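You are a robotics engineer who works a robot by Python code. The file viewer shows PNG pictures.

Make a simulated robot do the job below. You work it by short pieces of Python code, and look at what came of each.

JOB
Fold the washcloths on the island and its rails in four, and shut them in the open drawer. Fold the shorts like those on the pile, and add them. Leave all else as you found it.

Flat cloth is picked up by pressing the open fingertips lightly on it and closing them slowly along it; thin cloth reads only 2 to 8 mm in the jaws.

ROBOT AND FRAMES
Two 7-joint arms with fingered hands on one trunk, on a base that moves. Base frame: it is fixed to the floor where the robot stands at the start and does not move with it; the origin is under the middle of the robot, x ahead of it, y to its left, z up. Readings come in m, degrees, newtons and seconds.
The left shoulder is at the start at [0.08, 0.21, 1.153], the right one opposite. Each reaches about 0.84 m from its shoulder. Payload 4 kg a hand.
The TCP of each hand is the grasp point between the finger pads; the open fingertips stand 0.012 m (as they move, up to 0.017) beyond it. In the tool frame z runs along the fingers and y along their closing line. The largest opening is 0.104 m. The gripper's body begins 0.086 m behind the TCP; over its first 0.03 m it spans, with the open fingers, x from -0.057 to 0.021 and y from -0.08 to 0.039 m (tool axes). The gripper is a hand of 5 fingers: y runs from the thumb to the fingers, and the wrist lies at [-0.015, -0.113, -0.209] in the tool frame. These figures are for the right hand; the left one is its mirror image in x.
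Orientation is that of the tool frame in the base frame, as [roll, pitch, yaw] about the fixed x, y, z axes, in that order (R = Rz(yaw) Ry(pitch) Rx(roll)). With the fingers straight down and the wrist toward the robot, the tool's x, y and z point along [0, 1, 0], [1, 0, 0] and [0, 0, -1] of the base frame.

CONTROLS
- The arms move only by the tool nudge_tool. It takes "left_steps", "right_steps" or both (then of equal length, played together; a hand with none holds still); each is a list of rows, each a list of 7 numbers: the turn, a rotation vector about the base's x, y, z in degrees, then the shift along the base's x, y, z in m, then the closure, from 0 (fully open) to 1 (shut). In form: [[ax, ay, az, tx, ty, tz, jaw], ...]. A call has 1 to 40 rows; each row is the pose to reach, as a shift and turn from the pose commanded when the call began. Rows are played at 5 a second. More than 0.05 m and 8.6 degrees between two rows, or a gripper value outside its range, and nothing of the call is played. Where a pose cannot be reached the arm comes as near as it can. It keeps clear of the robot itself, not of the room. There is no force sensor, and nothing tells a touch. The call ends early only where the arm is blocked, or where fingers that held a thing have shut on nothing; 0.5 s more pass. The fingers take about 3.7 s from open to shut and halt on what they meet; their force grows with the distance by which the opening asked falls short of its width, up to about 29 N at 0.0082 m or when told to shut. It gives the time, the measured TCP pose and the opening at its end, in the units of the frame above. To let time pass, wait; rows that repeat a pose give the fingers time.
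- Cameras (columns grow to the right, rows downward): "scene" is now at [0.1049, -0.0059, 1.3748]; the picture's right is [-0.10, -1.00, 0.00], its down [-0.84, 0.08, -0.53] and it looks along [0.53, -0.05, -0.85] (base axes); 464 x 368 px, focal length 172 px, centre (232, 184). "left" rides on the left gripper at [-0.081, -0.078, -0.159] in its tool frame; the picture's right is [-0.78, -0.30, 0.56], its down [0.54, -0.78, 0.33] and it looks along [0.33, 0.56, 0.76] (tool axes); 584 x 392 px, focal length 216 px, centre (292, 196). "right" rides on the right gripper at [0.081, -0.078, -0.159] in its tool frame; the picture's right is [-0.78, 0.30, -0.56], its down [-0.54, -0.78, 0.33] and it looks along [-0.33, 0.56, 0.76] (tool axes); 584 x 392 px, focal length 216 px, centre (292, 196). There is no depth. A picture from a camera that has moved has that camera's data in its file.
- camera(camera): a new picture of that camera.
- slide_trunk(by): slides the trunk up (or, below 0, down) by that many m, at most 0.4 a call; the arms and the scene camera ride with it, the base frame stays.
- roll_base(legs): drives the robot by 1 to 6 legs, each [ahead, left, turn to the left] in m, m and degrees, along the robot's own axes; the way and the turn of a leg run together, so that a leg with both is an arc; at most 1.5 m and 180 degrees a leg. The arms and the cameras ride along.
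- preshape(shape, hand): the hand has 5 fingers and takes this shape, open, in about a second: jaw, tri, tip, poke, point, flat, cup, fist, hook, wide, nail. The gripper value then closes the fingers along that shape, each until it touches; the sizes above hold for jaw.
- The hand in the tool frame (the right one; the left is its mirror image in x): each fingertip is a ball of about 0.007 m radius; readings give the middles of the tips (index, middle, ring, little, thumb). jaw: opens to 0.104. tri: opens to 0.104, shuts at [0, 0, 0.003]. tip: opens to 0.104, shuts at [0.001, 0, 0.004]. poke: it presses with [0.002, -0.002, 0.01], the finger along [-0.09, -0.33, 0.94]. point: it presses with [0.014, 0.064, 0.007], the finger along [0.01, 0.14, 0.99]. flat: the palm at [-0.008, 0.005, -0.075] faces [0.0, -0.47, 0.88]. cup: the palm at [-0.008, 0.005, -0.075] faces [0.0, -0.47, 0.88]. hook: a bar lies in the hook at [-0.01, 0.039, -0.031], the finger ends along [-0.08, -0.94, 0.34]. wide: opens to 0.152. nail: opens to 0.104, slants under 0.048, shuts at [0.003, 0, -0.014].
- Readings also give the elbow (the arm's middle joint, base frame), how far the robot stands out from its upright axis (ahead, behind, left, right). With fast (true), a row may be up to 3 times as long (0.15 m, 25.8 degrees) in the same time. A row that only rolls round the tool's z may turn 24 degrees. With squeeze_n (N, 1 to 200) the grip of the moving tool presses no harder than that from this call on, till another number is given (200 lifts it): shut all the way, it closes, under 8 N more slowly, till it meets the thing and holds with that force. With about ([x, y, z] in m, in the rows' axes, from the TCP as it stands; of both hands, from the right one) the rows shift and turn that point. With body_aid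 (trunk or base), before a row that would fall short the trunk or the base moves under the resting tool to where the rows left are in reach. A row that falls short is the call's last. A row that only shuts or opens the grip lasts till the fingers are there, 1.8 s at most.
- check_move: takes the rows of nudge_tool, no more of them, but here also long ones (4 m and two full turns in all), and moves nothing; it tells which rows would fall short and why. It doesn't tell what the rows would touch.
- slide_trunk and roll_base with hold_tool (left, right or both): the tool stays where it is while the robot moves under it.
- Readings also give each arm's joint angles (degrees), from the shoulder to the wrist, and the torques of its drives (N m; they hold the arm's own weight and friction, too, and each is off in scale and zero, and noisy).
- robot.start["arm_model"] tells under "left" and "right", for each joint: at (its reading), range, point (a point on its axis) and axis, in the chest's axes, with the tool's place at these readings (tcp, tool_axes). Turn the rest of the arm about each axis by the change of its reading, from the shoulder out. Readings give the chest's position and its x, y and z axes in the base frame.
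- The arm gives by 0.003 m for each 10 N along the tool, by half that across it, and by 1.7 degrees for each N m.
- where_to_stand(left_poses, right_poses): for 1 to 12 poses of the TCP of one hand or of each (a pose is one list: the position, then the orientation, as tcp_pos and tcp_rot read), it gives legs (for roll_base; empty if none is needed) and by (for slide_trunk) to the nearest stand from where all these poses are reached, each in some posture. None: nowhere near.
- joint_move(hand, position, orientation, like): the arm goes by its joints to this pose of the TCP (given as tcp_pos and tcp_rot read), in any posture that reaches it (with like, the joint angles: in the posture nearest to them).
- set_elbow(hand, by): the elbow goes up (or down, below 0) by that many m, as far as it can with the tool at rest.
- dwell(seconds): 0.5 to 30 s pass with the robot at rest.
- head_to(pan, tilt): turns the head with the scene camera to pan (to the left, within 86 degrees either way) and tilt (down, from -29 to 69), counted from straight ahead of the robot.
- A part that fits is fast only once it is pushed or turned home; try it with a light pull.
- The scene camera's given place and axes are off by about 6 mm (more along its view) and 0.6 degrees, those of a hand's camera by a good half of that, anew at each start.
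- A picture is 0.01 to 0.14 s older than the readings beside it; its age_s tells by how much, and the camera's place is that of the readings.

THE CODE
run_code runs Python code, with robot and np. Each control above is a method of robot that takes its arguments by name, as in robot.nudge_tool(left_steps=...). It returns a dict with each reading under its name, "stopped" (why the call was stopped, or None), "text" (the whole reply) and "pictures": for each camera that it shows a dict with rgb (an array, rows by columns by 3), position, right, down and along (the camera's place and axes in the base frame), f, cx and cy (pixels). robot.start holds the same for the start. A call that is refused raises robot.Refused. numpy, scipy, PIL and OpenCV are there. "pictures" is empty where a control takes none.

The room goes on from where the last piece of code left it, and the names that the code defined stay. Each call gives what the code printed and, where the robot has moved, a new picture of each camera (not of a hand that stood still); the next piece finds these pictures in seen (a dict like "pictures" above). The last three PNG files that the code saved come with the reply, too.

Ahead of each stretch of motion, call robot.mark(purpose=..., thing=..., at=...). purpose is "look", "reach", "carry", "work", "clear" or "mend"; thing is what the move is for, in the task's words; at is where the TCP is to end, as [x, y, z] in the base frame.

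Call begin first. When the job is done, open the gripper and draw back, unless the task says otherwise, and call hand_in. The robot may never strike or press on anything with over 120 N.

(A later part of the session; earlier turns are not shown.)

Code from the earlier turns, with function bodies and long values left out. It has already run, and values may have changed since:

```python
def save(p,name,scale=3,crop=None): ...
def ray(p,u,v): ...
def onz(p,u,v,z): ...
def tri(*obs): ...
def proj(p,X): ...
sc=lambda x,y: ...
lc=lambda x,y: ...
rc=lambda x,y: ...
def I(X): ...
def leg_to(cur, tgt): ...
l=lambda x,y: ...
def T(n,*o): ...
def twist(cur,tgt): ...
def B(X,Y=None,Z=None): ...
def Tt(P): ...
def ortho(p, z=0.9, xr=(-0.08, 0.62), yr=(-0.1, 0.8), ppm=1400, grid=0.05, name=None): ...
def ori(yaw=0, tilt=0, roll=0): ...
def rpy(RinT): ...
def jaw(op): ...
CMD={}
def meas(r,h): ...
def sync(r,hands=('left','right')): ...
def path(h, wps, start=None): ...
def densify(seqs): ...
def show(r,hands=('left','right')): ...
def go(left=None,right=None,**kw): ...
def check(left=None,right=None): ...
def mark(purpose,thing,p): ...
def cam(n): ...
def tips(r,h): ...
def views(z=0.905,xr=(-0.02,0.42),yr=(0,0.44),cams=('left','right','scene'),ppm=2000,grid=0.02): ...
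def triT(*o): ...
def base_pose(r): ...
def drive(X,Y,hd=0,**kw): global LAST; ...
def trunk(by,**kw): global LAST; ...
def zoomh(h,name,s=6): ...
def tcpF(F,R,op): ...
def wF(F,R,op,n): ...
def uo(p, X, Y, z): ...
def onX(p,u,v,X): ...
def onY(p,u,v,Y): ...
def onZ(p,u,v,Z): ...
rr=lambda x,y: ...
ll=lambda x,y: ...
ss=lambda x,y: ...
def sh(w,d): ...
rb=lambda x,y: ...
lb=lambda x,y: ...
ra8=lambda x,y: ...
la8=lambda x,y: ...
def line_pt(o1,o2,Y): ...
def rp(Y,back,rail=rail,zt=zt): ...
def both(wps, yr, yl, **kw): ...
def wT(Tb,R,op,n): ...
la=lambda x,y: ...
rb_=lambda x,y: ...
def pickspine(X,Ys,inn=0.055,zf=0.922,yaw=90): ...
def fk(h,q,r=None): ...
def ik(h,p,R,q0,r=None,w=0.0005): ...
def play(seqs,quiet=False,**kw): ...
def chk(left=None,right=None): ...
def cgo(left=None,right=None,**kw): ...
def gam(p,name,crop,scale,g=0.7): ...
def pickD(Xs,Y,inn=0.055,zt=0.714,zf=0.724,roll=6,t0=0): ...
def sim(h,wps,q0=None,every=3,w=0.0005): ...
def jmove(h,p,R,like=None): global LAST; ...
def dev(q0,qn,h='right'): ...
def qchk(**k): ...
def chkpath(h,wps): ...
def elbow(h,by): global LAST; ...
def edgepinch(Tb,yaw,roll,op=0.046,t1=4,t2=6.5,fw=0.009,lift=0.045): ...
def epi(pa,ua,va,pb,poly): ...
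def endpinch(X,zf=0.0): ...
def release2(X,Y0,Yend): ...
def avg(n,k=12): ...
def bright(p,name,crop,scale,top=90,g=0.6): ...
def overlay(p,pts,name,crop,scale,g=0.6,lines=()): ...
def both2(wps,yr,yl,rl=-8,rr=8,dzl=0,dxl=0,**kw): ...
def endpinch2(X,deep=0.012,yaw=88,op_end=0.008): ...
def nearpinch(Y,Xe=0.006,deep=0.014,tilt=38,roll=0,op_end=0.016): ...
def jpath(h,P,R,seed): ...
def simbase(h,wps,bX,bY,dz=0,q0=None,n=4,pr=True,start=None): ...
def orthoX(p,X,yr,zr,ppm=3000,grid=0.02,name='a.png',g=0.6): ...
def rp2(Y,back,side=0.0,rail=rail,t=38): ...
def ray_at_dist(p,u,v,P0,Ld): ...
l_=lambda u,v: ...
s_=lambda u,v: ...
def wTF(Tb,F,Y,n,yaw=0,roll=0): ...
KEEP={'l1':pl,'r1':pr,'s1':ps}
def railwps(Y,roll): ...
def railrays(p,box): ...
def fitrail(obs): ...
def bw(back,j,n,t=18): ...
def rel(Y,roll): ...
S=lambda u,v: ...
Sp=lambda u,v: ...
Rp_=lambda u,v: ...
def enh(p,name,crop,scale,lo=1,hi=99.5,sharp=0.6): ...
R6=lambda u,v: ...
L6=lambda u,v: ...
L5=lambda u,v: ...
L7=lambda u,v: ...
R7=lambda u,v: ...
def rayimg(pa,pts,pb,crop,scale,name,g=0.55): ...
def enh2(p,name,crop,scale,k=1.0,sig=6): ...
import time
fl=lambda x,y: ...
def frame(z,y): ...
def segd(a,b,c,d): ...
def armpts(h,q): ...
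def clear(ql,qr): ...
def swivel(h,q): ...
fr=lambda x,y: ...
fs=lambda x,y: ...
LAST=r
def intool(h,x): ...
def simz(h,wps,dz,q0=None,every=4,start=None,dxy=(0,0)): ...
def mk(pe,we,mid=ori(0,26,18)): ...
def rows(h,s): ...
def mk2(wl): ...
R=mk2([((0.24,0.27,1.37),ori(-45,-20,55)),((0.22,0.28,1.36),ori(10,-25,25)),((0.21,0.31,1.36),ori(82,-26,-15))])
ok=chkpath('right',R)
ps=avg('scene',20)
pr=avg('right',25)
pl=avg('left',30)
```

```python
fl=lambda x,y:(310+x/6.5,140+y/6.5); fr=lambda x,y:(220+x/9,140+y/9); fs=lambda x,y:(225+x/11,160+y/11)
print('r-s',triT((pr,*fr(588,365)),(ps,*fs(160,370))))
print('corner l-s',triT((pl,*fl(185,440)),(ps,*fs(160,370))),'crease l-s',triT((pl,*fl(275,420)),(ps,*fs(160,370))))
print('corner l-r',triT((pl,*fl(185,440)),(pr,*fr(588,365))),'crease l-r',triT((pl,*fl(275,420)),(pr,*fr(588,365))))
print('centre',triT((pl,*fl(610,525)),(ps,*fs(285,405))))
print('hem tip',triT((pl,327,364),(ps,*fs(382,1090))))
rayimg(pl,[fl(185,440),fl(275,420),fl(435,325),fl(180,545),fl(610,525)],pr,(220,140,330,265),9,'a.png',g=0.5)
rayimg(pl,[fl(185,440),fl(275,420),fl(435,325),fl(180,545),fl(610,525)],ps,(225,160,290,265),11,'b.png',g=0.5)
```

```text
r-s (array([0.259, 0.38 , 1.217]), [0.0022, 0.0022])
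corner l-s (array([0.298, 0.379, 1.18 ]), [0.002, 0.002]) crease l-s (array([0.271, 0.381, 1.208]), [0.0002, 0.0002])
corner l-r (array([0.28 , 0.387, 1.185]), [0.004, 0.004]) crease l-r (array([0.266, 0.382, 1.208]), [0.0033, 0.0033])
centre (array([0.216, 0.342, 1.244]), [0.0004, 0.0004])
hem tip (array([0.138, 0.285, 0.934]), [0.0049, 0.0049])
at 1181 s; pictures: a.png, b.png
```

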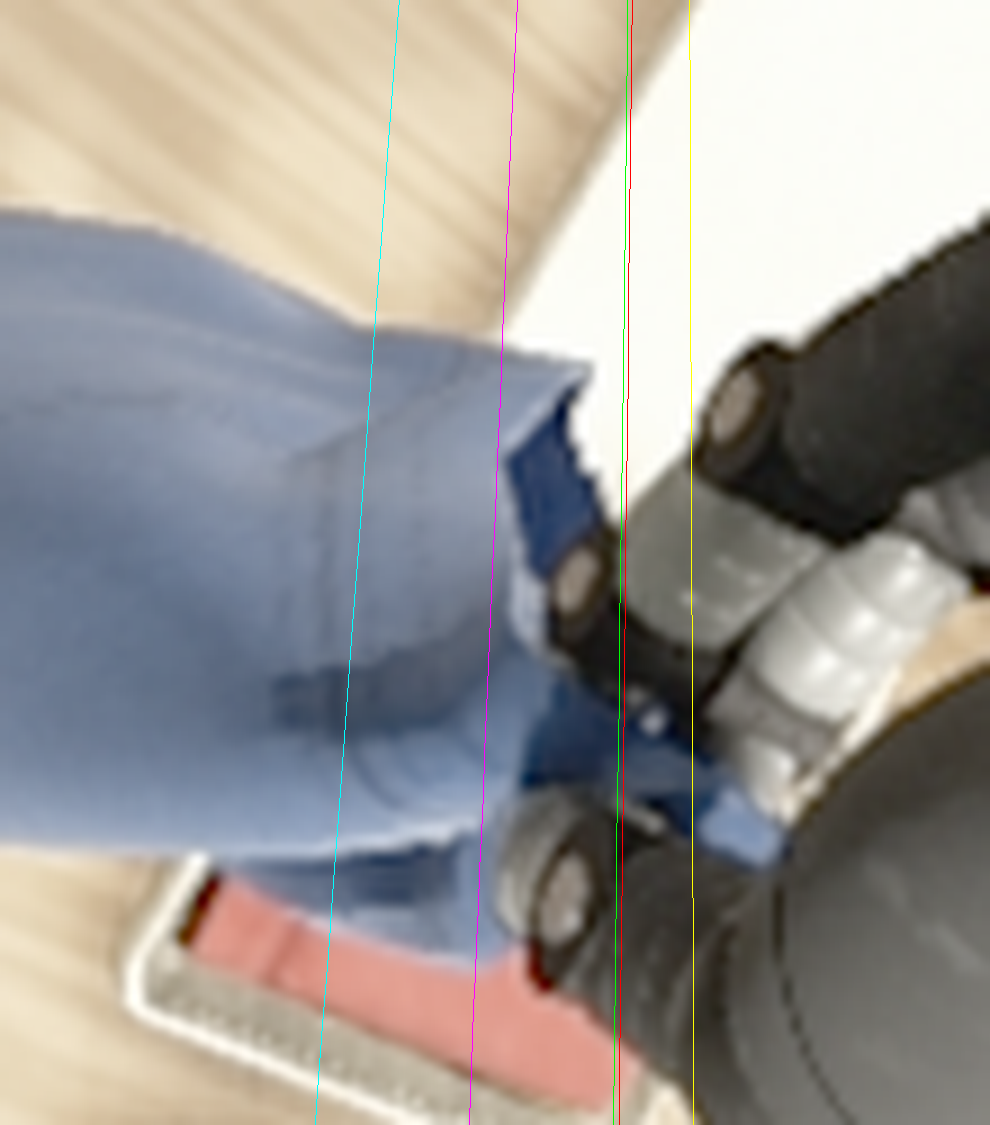

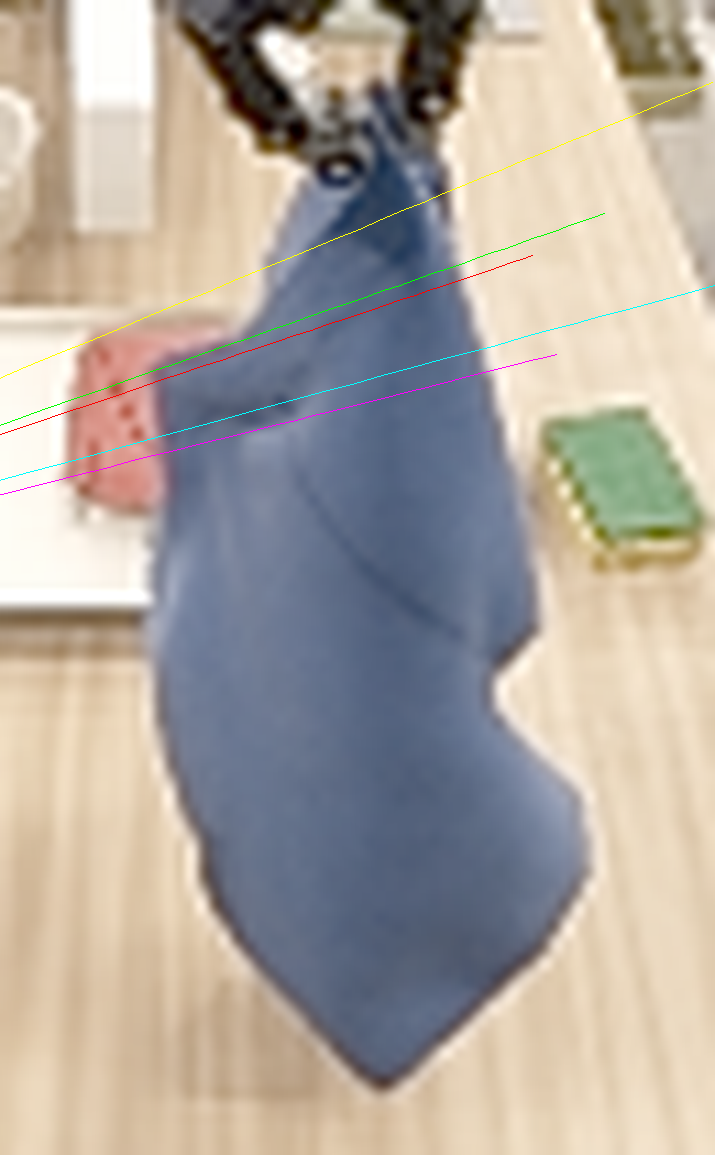

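```python
R=[((0.21,0.31,1.365),ori(142,-26,-15),None,10)]
RL=frame((0.25,-0.66,-0.70),(1,0.05,0.3))
L=[((0.178,0.49,1.235),RL,jaw(0.06),10)]
print(RL.as_matrix().round(2),(RL*CMD['left'][1].inv()).magnitude()*57.3)
qr=sim('right',R,every=10); ql=sim('left',L+[((0.2,0.41,1.165),RL,None,3)],every=5); print(clear(ql,qr).min())
mark('reach','shorts',(0.2,0.41,1.165))
r=cgo(left=L,right=R); show(r)
time.sleep(2); time.sleep(1)
ps=avg('scene',15); pr=avg('right',15); pl=avg('left',25)
gam(ps,'a.png',(190,140,310,275),8,0.45)
gam(pl,'b.png',(240,100,520,392),4,0.45)
gam(pr,'c.png',(150,100,350,290),5.5,0.5)
```

```text
[[ 0.16  0.96  0.25]
 [ 0.75  0.05 -0.66]
 [-0.65  0.29 -0.7 ]] 27.984570650579535
[0.21 0.31 1.36] [  13.   90.  -49.   56.   80. -113. -108.] 0.0 elb [0.   0.12 1.43] wr [0.19 0.27 1.6 ]
[0.16 0.5  1.23] [ -1.   9.   9. 109.  45. -61.  16.] 0.0 elb [-0.26  0.62  1.15] wr [-0.01  0.66  1.31]
[0.18 0.49 1.24] [ -2.  17.   5. 107.  35. -67.  12.] 0.0 elb [-0.22  0.62  1.15] wr [0.02 0.63 1.34]
[0.2  0.41 1.16] [-12.  15.   0.  94.  27. -47.  16.] 0.0 elb [-0.23  0.61  1.15] wr [0.04 0.55 1.27]
0.21
left T [0.1772 0.4903 1.2349] err mm [-0.8  0.3 -0.1] rot err [-0.  -0.2 -0.2] open 0.0583 q [ -2.  17.   5. 108.  36. -67.  12.] elbow [-0.22  0.62  1.16]
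right T [0.2098 0.3101 1.3653] err mm [-0.2  0.1  0.3] rot err [-0.4  0.1 -0.3] open 0.0043 q [  18.   95.  -62.   57.   93. -107. -106.] elbow [-0.01  0.09  1.46]
left T [0.1772 0.4903 1.2349] err mm [-0.8  0.3 -0.1] rot err [-0.  -0.2 -0.2] open 0.0583 q [ -2.  17.   5. 108.  36. -67.  12.] elbow [-0.22  0.62  1.16]
right T [0.2098 0.3101 1.3653] err mm [-0.2  0.1  0.3] rot err [-0.4  0.1 -0.3] open 0.0043 q [  18.   95.  -62.   57.   93. -107. -106.] elbow [-0.01  0.09  1.46]
at 1188 s; pictures: scene, right, left, a.png, b.png, c.png
```

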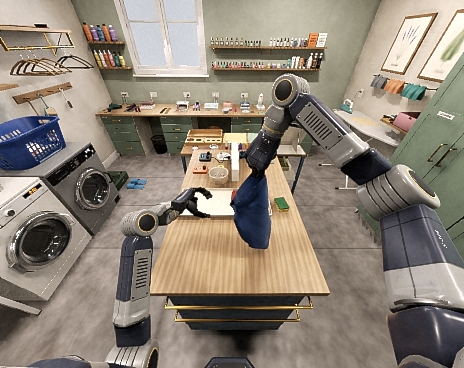

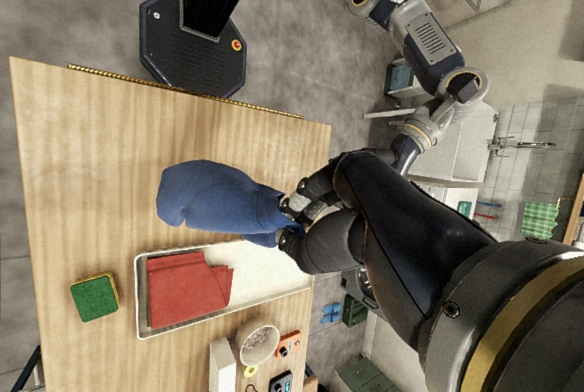

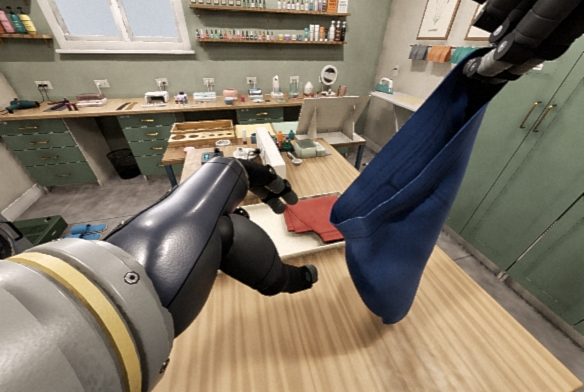

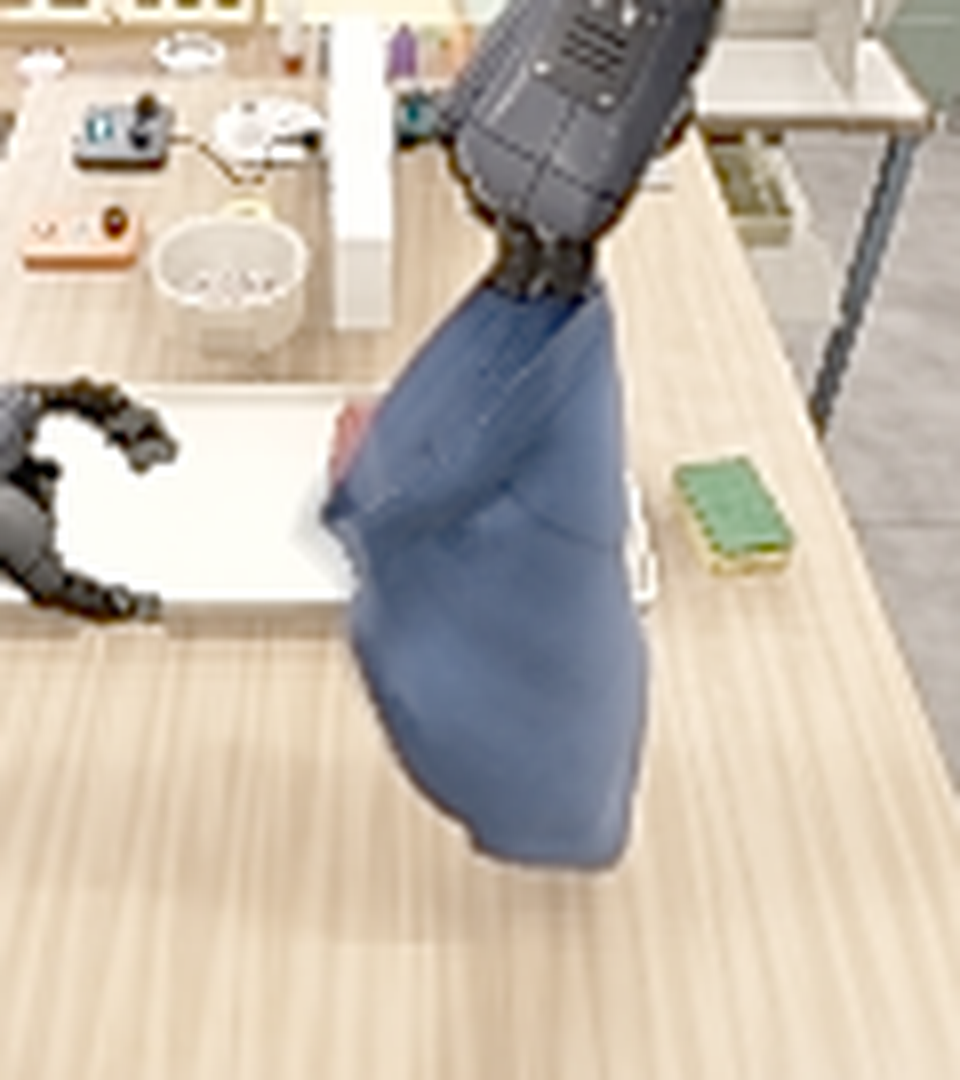

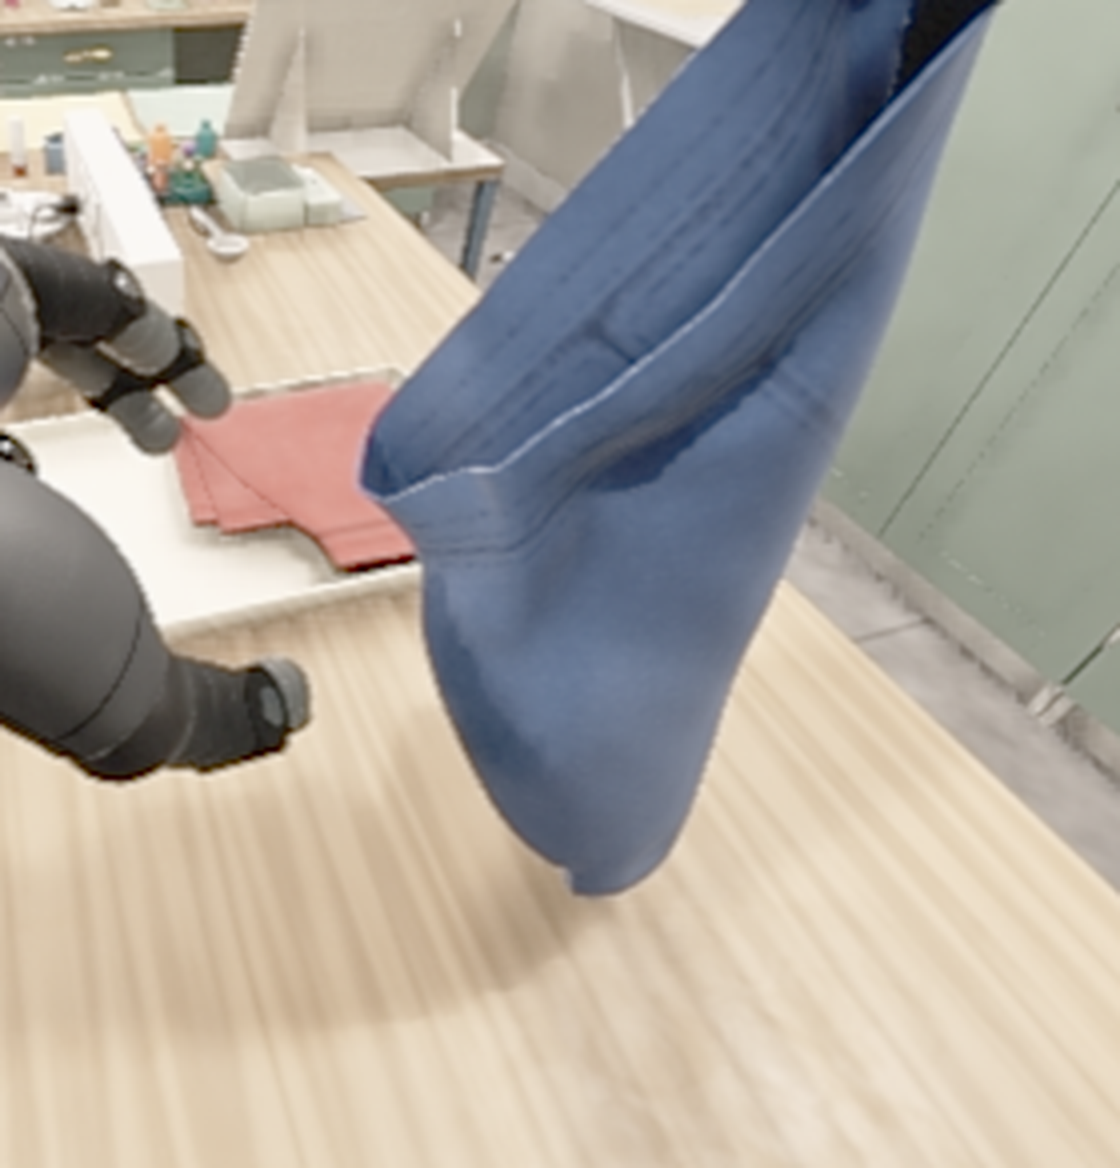

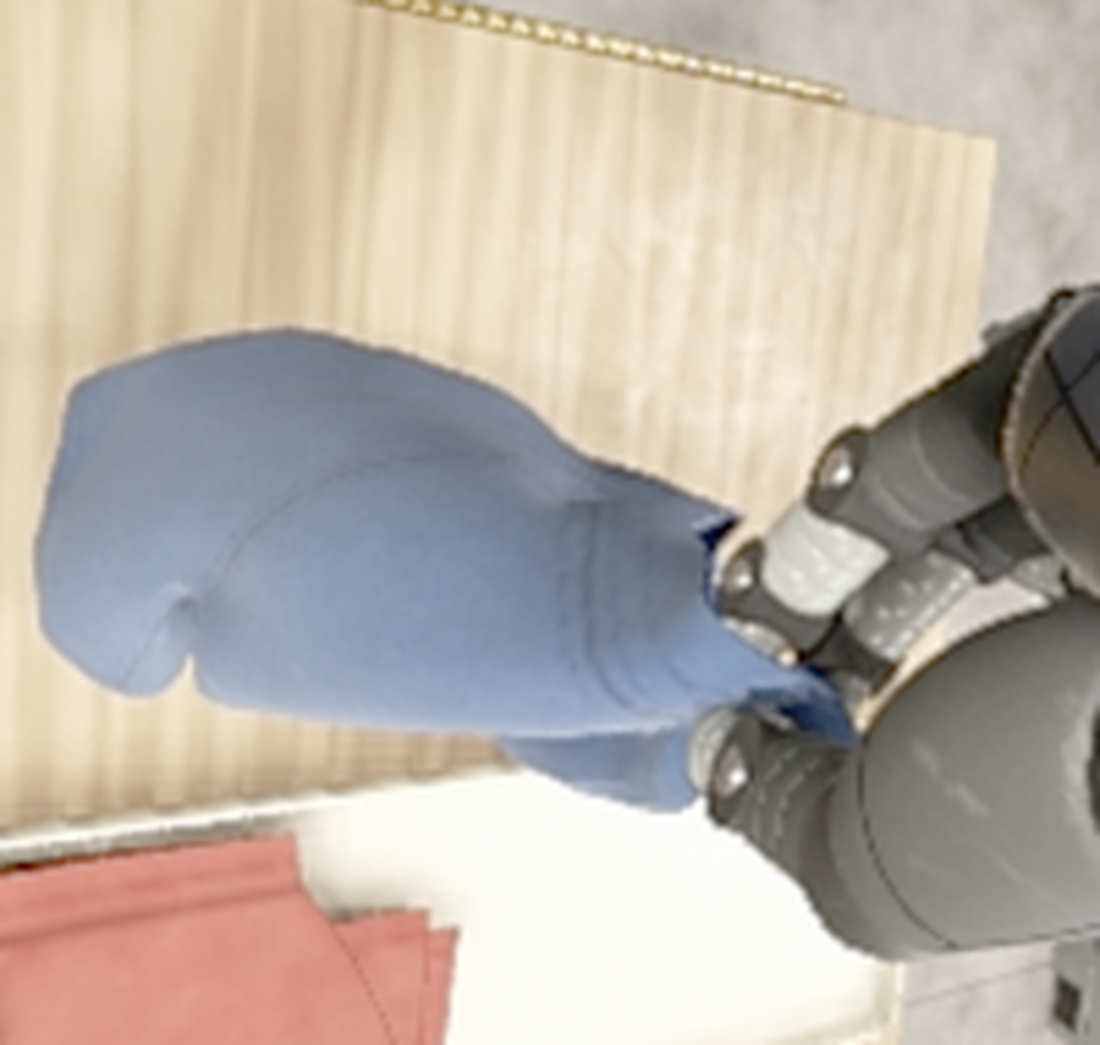

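```python
pl=avg('left',40); KEEP['s18'],KEEP['l18'],KEEP['r18']=ps,pl,pr
fs=lambda x,y:(190+x/8,140+y/8)
print('corner',triT((pl,333,223),(ps,*fs(326,517))))
print('crease',triT((pl,364,217.3),(ps,*fs(368,508))),triT((pl,364,217.3),(pr,150+737/5.5,100+518/5.5)))
print('near centre',triT((pl,432,192),(ps,*fs(495,490))))
far=[fs(326,517),fs(335,480),fs(375,410),fs(440,320),fs(490,280)]
for uv in [(330.5,215),(333,207),(341,196),(358,177),(365,169),(390,140)]: print('far edge',uv,epi(pl,*uv,ps,far))
print('band bottom',epi(pl,345,238,ps,[fs(326,517),fs(345,545),fs(358,580),fs(352,620)]))
enh2(pl,'a.png',(320,160,450,275),9,k=1.3,sig=4)
gam(pl,'b.png',(322,190,382,260),16,0.6)
```

```text
corner (array([0.239, 0.417, 1.178]), [0.0001, 0.0001])
crease (array([0.21 , 0.397, 1.212]), [0.0025, 0.0025]) (array([0.203, 0.396, 1.21 ]), [0.0048, 0.0048])
near centre (array([0.186, 0.341, 1.252]), [0.0002, 0.0002])
far edge (330.5, 215) (array([0.253, 0.414, 1.18 ]), 0.0001)
far edge (333, 207) (array([0.256, 0.411, 1.191]), 0.0001)
far edge (341, 196) (array([0.251, 0.405, 1.212]), 0.0001)
far edge (358, 177) (array([0.238, 0.396, 1.247]), 0.0)
far edge (365, 169) (array([0.233, 0.393, 1.26 ]), 0.0001)
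far edge (390, 140) (array([0.224, 0.379, 1.296]), 0.0)
band bottom (array([0.223, 0.404, 1.162]), 0.0)
at 1188 s; pictures: a.png, b.png
```

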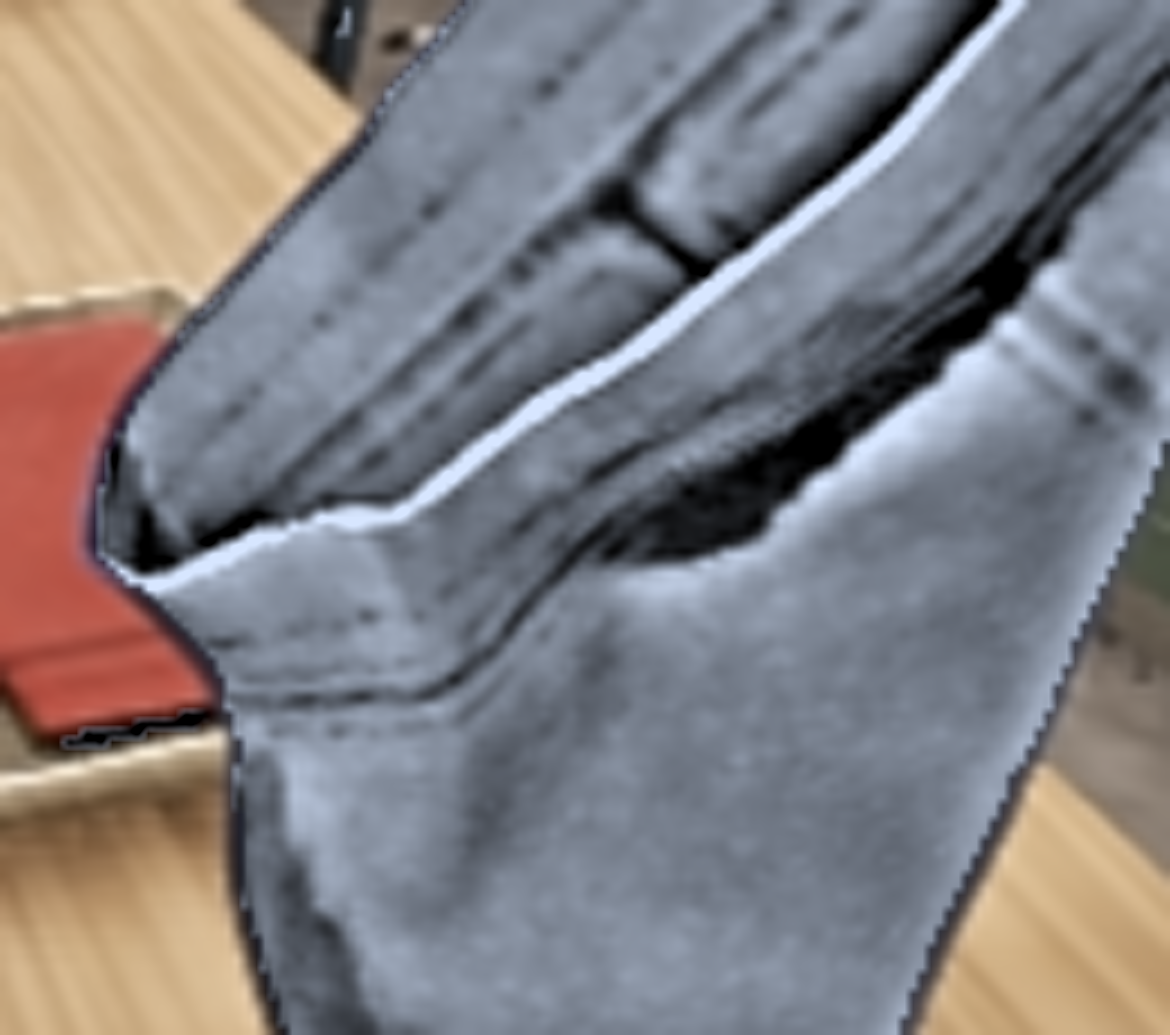

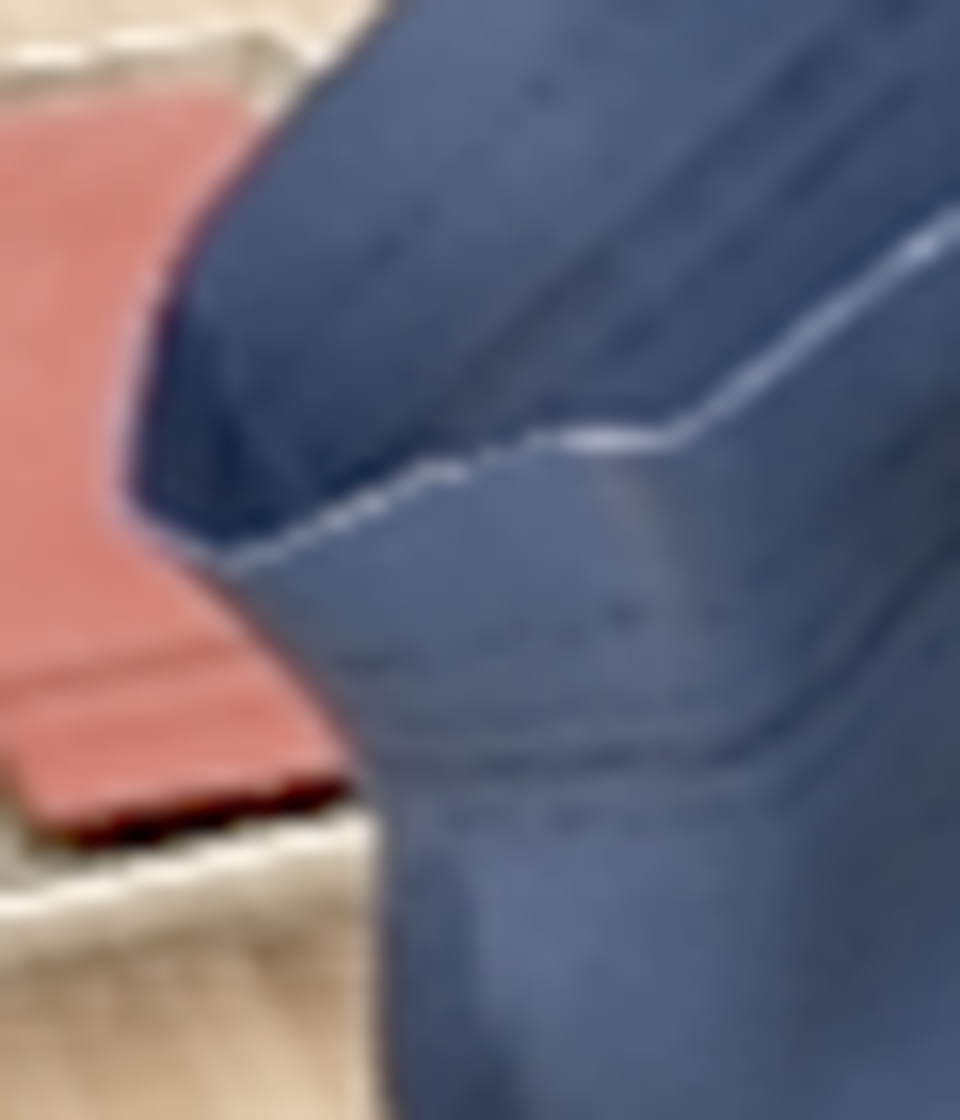

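```python
RL=frame((-0.18,-0.86,-0.47),(0.93,-0.27,0.1)); zL=RL.apply([0,0,1]); TL=np.array([0.229,0.395,1.188])
L=[(TL-0.06*zL,RL,jaw(0.064),6),(TL,RL,jaw(0.056),5)]
print((RL*CMD['left'][1].inv()).magnitude()*57.3); ql=sim('left',L,every=6); print(clear(ql,np.array(LAST['right_joint angles'])).min())
r=cgo(left=L); show(r,('left',))
time.sleep(0.5)
ps=avg('scene',10); pl=avg('left',20)
gam(pl,'a.png',(220,130,400,310),6,0.45)
gam(ps,'b.png',(200,165,280,245),12,0.45)
print(tips(r,'left').round(3)); print('K1',proj(pl,B((0.235,0.416,1.181))),'K2',proj(pl,B((0.25,0.415,1.178))))
```

```text
30.844010780060394
[0.24 0.45 1.22] [  1.  39.   8.  64.  62. -77.  -5.] 0.0 elb [-0.11  0.62  1.2 ] wr [0.17 0.66 1.29]
[0.23 0.4  1.19] [ -5.  35.   7.  64.  62. -69.  -5.] 0.0 elb [-0.13  0.6   1.19] wr [0.16 0.61 1.26]
0.2
left T [0.2288 0.3957 1.1884] err mm [-0.2  0.7  0.4] rot err [ 0.1 -0.2 -0.1] open 0.056 q [ -5.  35.   7.  66.  62. -69.  -5.] elbow [-0.13  0.61  1.19]
left T [0.2288 0.3957 1.1884] err mm [-0.2  0.7  0.4] rot err [ 0.1 -0.2 -0.1] open 0.056 q [ -5.  35.   7.  66.  62. -69.  -5.] elbow [-0.13  0.61  1.19]
[[0.26  0.38  1.199]
 [0.264 0.387 1.183]
 [0.237 0.456 1.192]
 [0.241 0.466 1.185]
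 [0.193 0.403 1.182]]
K1 [270.2302 242.0346] K2 [261.52   230.5882]
at 1193 s; pictures: scene, left, a.png, b.png
```

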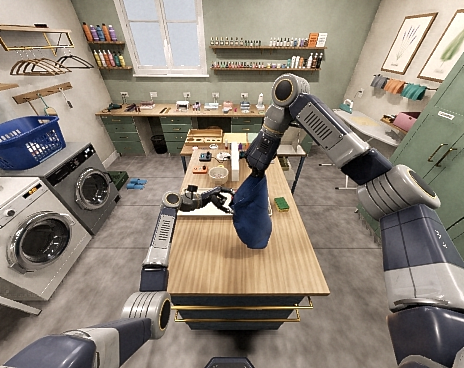

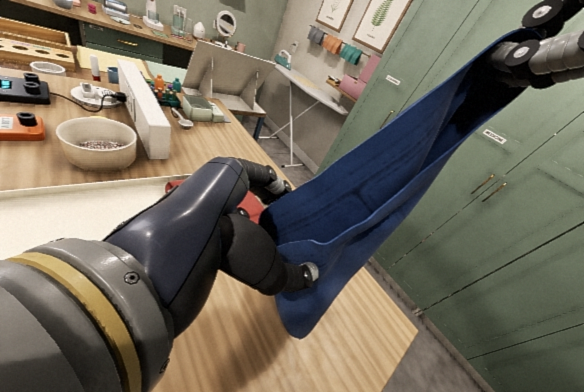

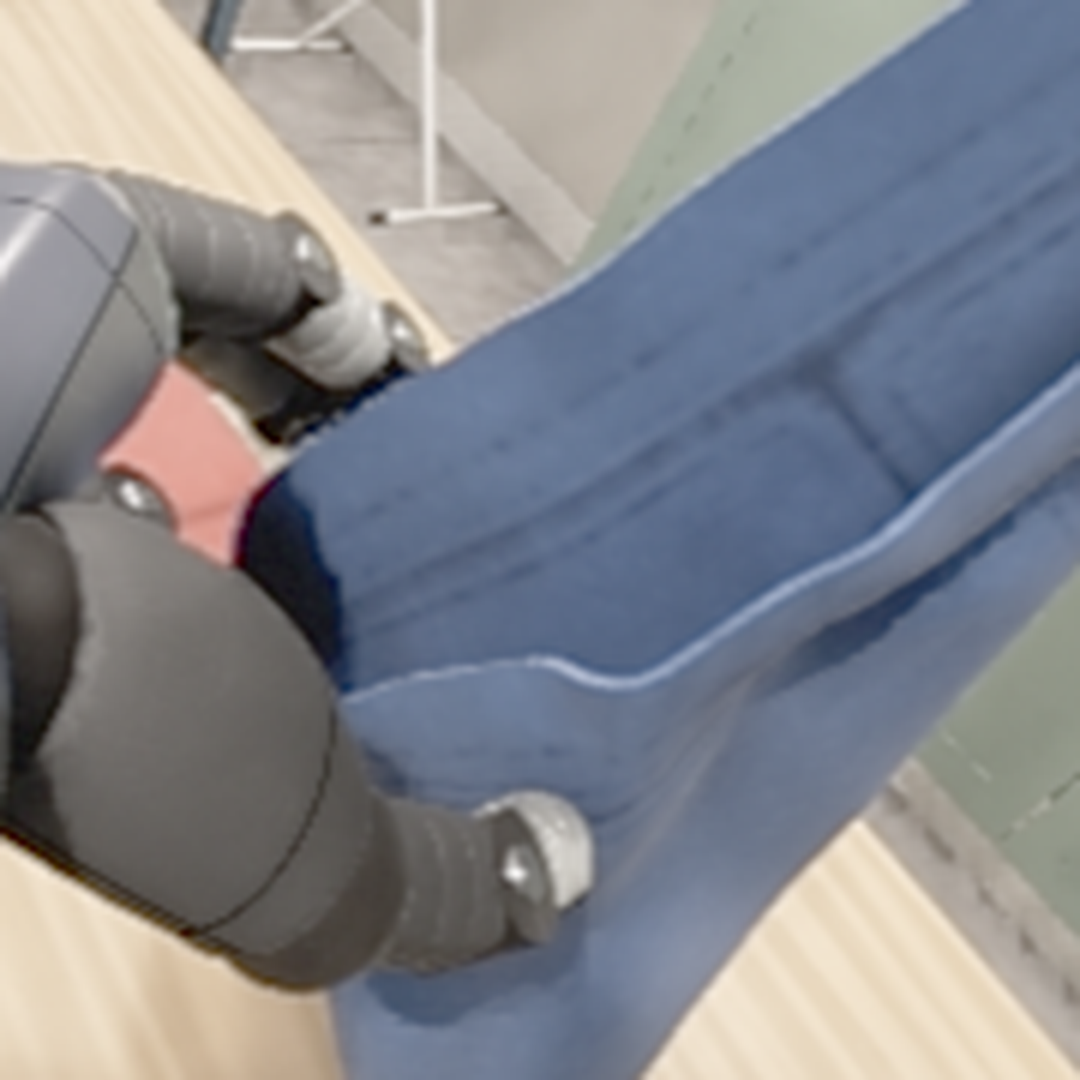

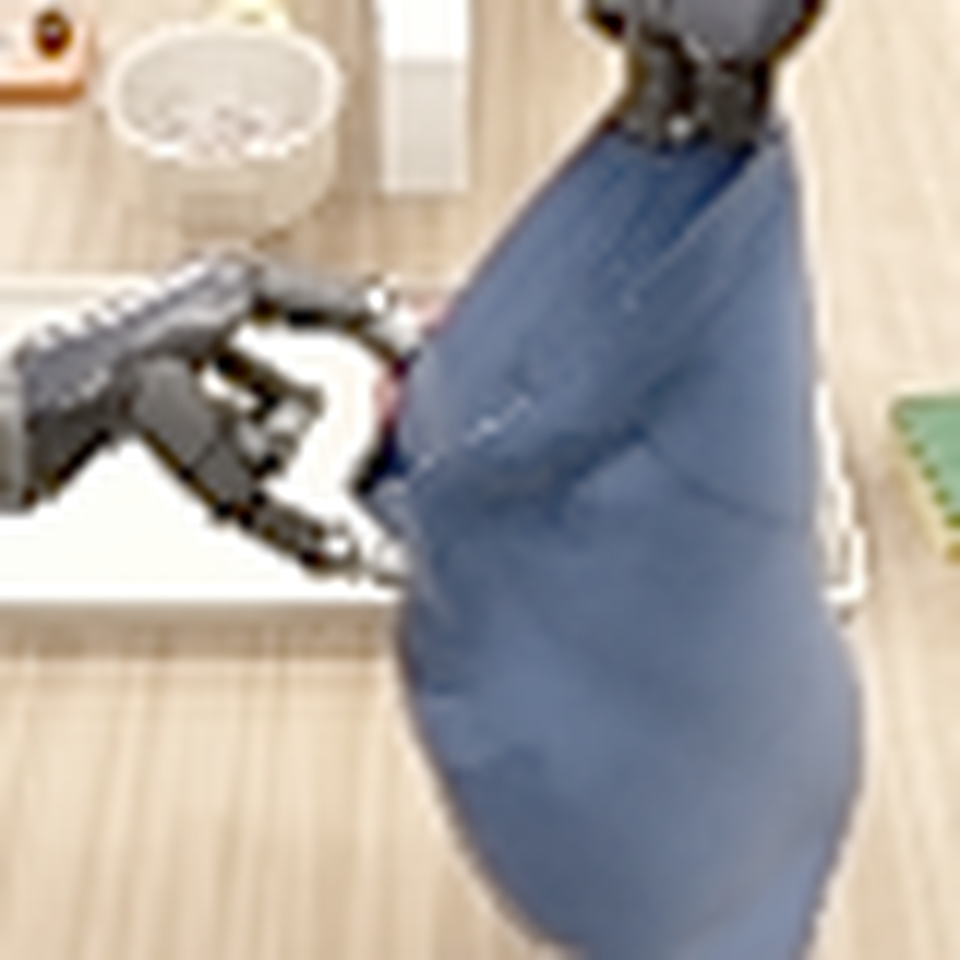

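```python
T2=TL+[0.001,0.002,0.001]
r=cgo(left=[(T2,RL,jaw(0.03),4),(T2,RL,jaw(0.010),4),(None,None,1,2),(None,None,1,1)],squeeze_n=15); show(r,('left',))
pl=avg('left',15)
gam(pl,'a.png',(220,100,460,310),5,0.45)
```

```text
left T [0.2299 0.3973 1.1897] err mm [-0.1  0.3  0.7] rot err [ 0.1 -0.2 -0.1] open 0.008 q [ -5.  35.   7.  66.  62. -70.  -5.] elbow [-0.13  0.61  1.19]
left T [0.2299 0.3973 1.1897] err mm [-0.1  0.3  0.7] rot err [ 0.1 -0.2 -0.1] open 0.008 q [ -5.  35.   7.  66.  62. -70.  -5.] elbow [-0.13  0.61  1.19]
at 1198 s; pictures: scene, left, a.png
```

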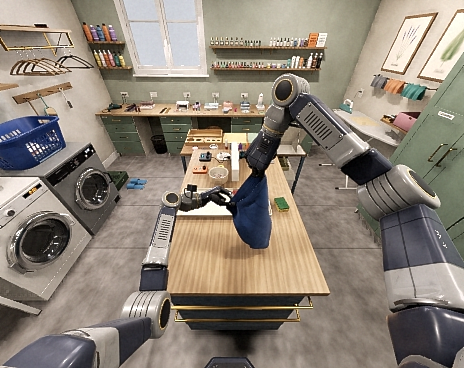

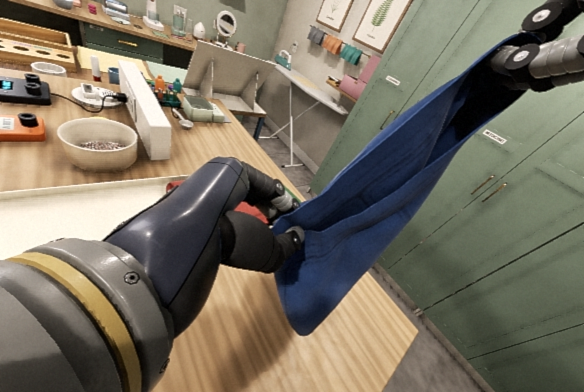

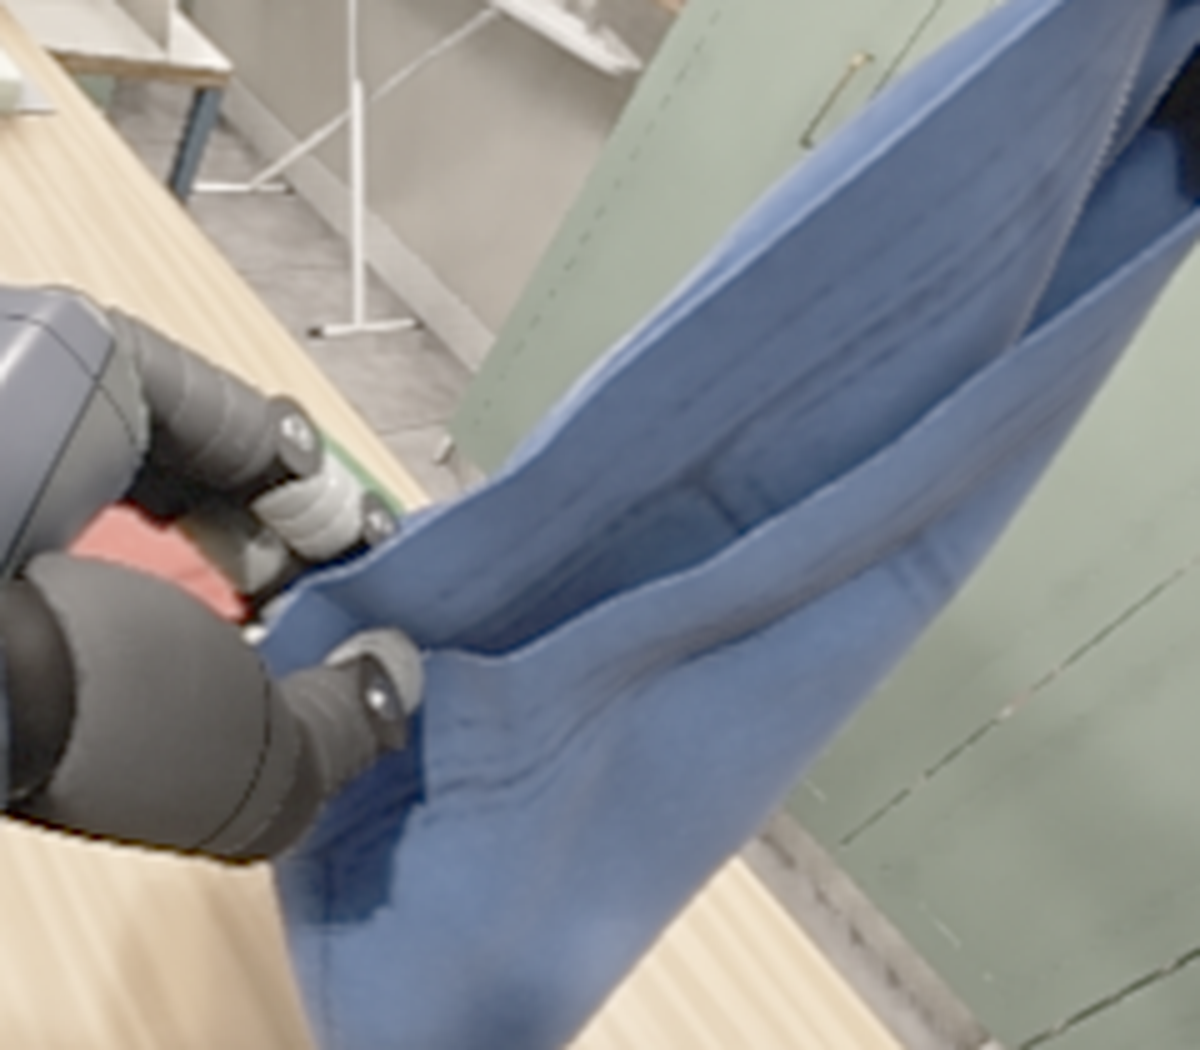

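```python
Rp=[np.array(x) for x in [(0.215,0.275,1.345),(0.22,0.25,1.305)]]
Lp=[Rp[0]+[0.01,0.172,-0.105],Rp[1]+[0,0.208,0.0]]
R=[(Rp[0],ori(112,-8,-18),None,6),(Rp[1],ori(82,15,-22),None,6)]
L=[(Lp[0],ori(-8,20,-38),None,6),(Lp[1],ori(0,32,-12),None,6)]
a,b=path('left',L),path('right',R)
print([round(float(np.linalg.norm(x[0]-y[0])),3) for x,y in zip(a,b)])
qr=sim('right',R,every=6); ql=sim('left',L,every=6); print(clear(ql,qr).min())
mark('work','shorts',Rp[1])
r=cgo(left=L,right=R); show(r)
time.sleep(2)
ps=avg('scene',15); pr=avg('right',15); pl=avg('left',15)
gam(ps,'a.png',(170,140,320,280),7.5,0.45)
gam(pl,'b.png',(250,100,584,392),3.4,0.45)
gam(pr,'c.png',(0,60,340,392),3.4,0.5)
```

```text
[0.197, 0.196, 0.196, 0.198, 0.201, 0.202, 0.2, 0.199, 0.2, 0.203, 0.207, 0.208]
[0.22 0.28 1.34] [ 27.  87. -55.  60.  96. -98. -85.] 0.0 elb [-0.03  0.05  1.42] wr [0.2  0.18 1.56]
[0.22 0.25 1.3 ] [ 44.  65. -51.  80.  90. -75. -64.] 0.0 elb [-0.1   0.    1.31] wr [0.13 0.1  1.47]
[0.22 0.45 1.24] [ -4.  29.   3.  92.  39. -66.   2.] 0.0 elb [-0.16  0.61  1.18] wr [0.09 0.61 1.35]
[0.22 0.46 1.3 ] [-14.  31.  -6. 108.  -8. -69.  20.] 0.0 elb [-0.15  0.59  1.18] wr [0.02 0.52 1.42]
0.21
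left T [0.219  0.4547 1.3064] err mm [-1.  -3.3  1.4] rot err [ 0.  -0.1 -0.3] open 0.0063 q [-14.  31.  -7. 108.  -8. -70.  20.] elbow [-0.15  0.59  1.18]
right T [0.2184 0.2513 1.3066] err mm [-1.6  1.3  1.6] rot err [0.5 0.5 0.3] open 0.0035 q [ 44.  66. -52.  80.  91. -75. -63.] elbow [-0.11  0.    1.32]
left T [0.219  0.4547 1.3064] err mm [-1.  -3.3  1.4] rot err [ 0.  -0.1 -0.3] open 0.0063 q [-14.  31.  -7. 108.  -8. -70.  20.] elbow [-0.15  0.59  1.18]
right T [0.2184 0.2513 1.3066] err mm [-1.6  1.3  1.6] rot err [0.5 0.5 0.3] open 0.0035 q [ 44.  66. -52.  80.  91. -75. -63.] elbow [-0.11  0.    1.32]
at 1205 s; pictures: scene, right, left, a.png, b.png, c.png
```

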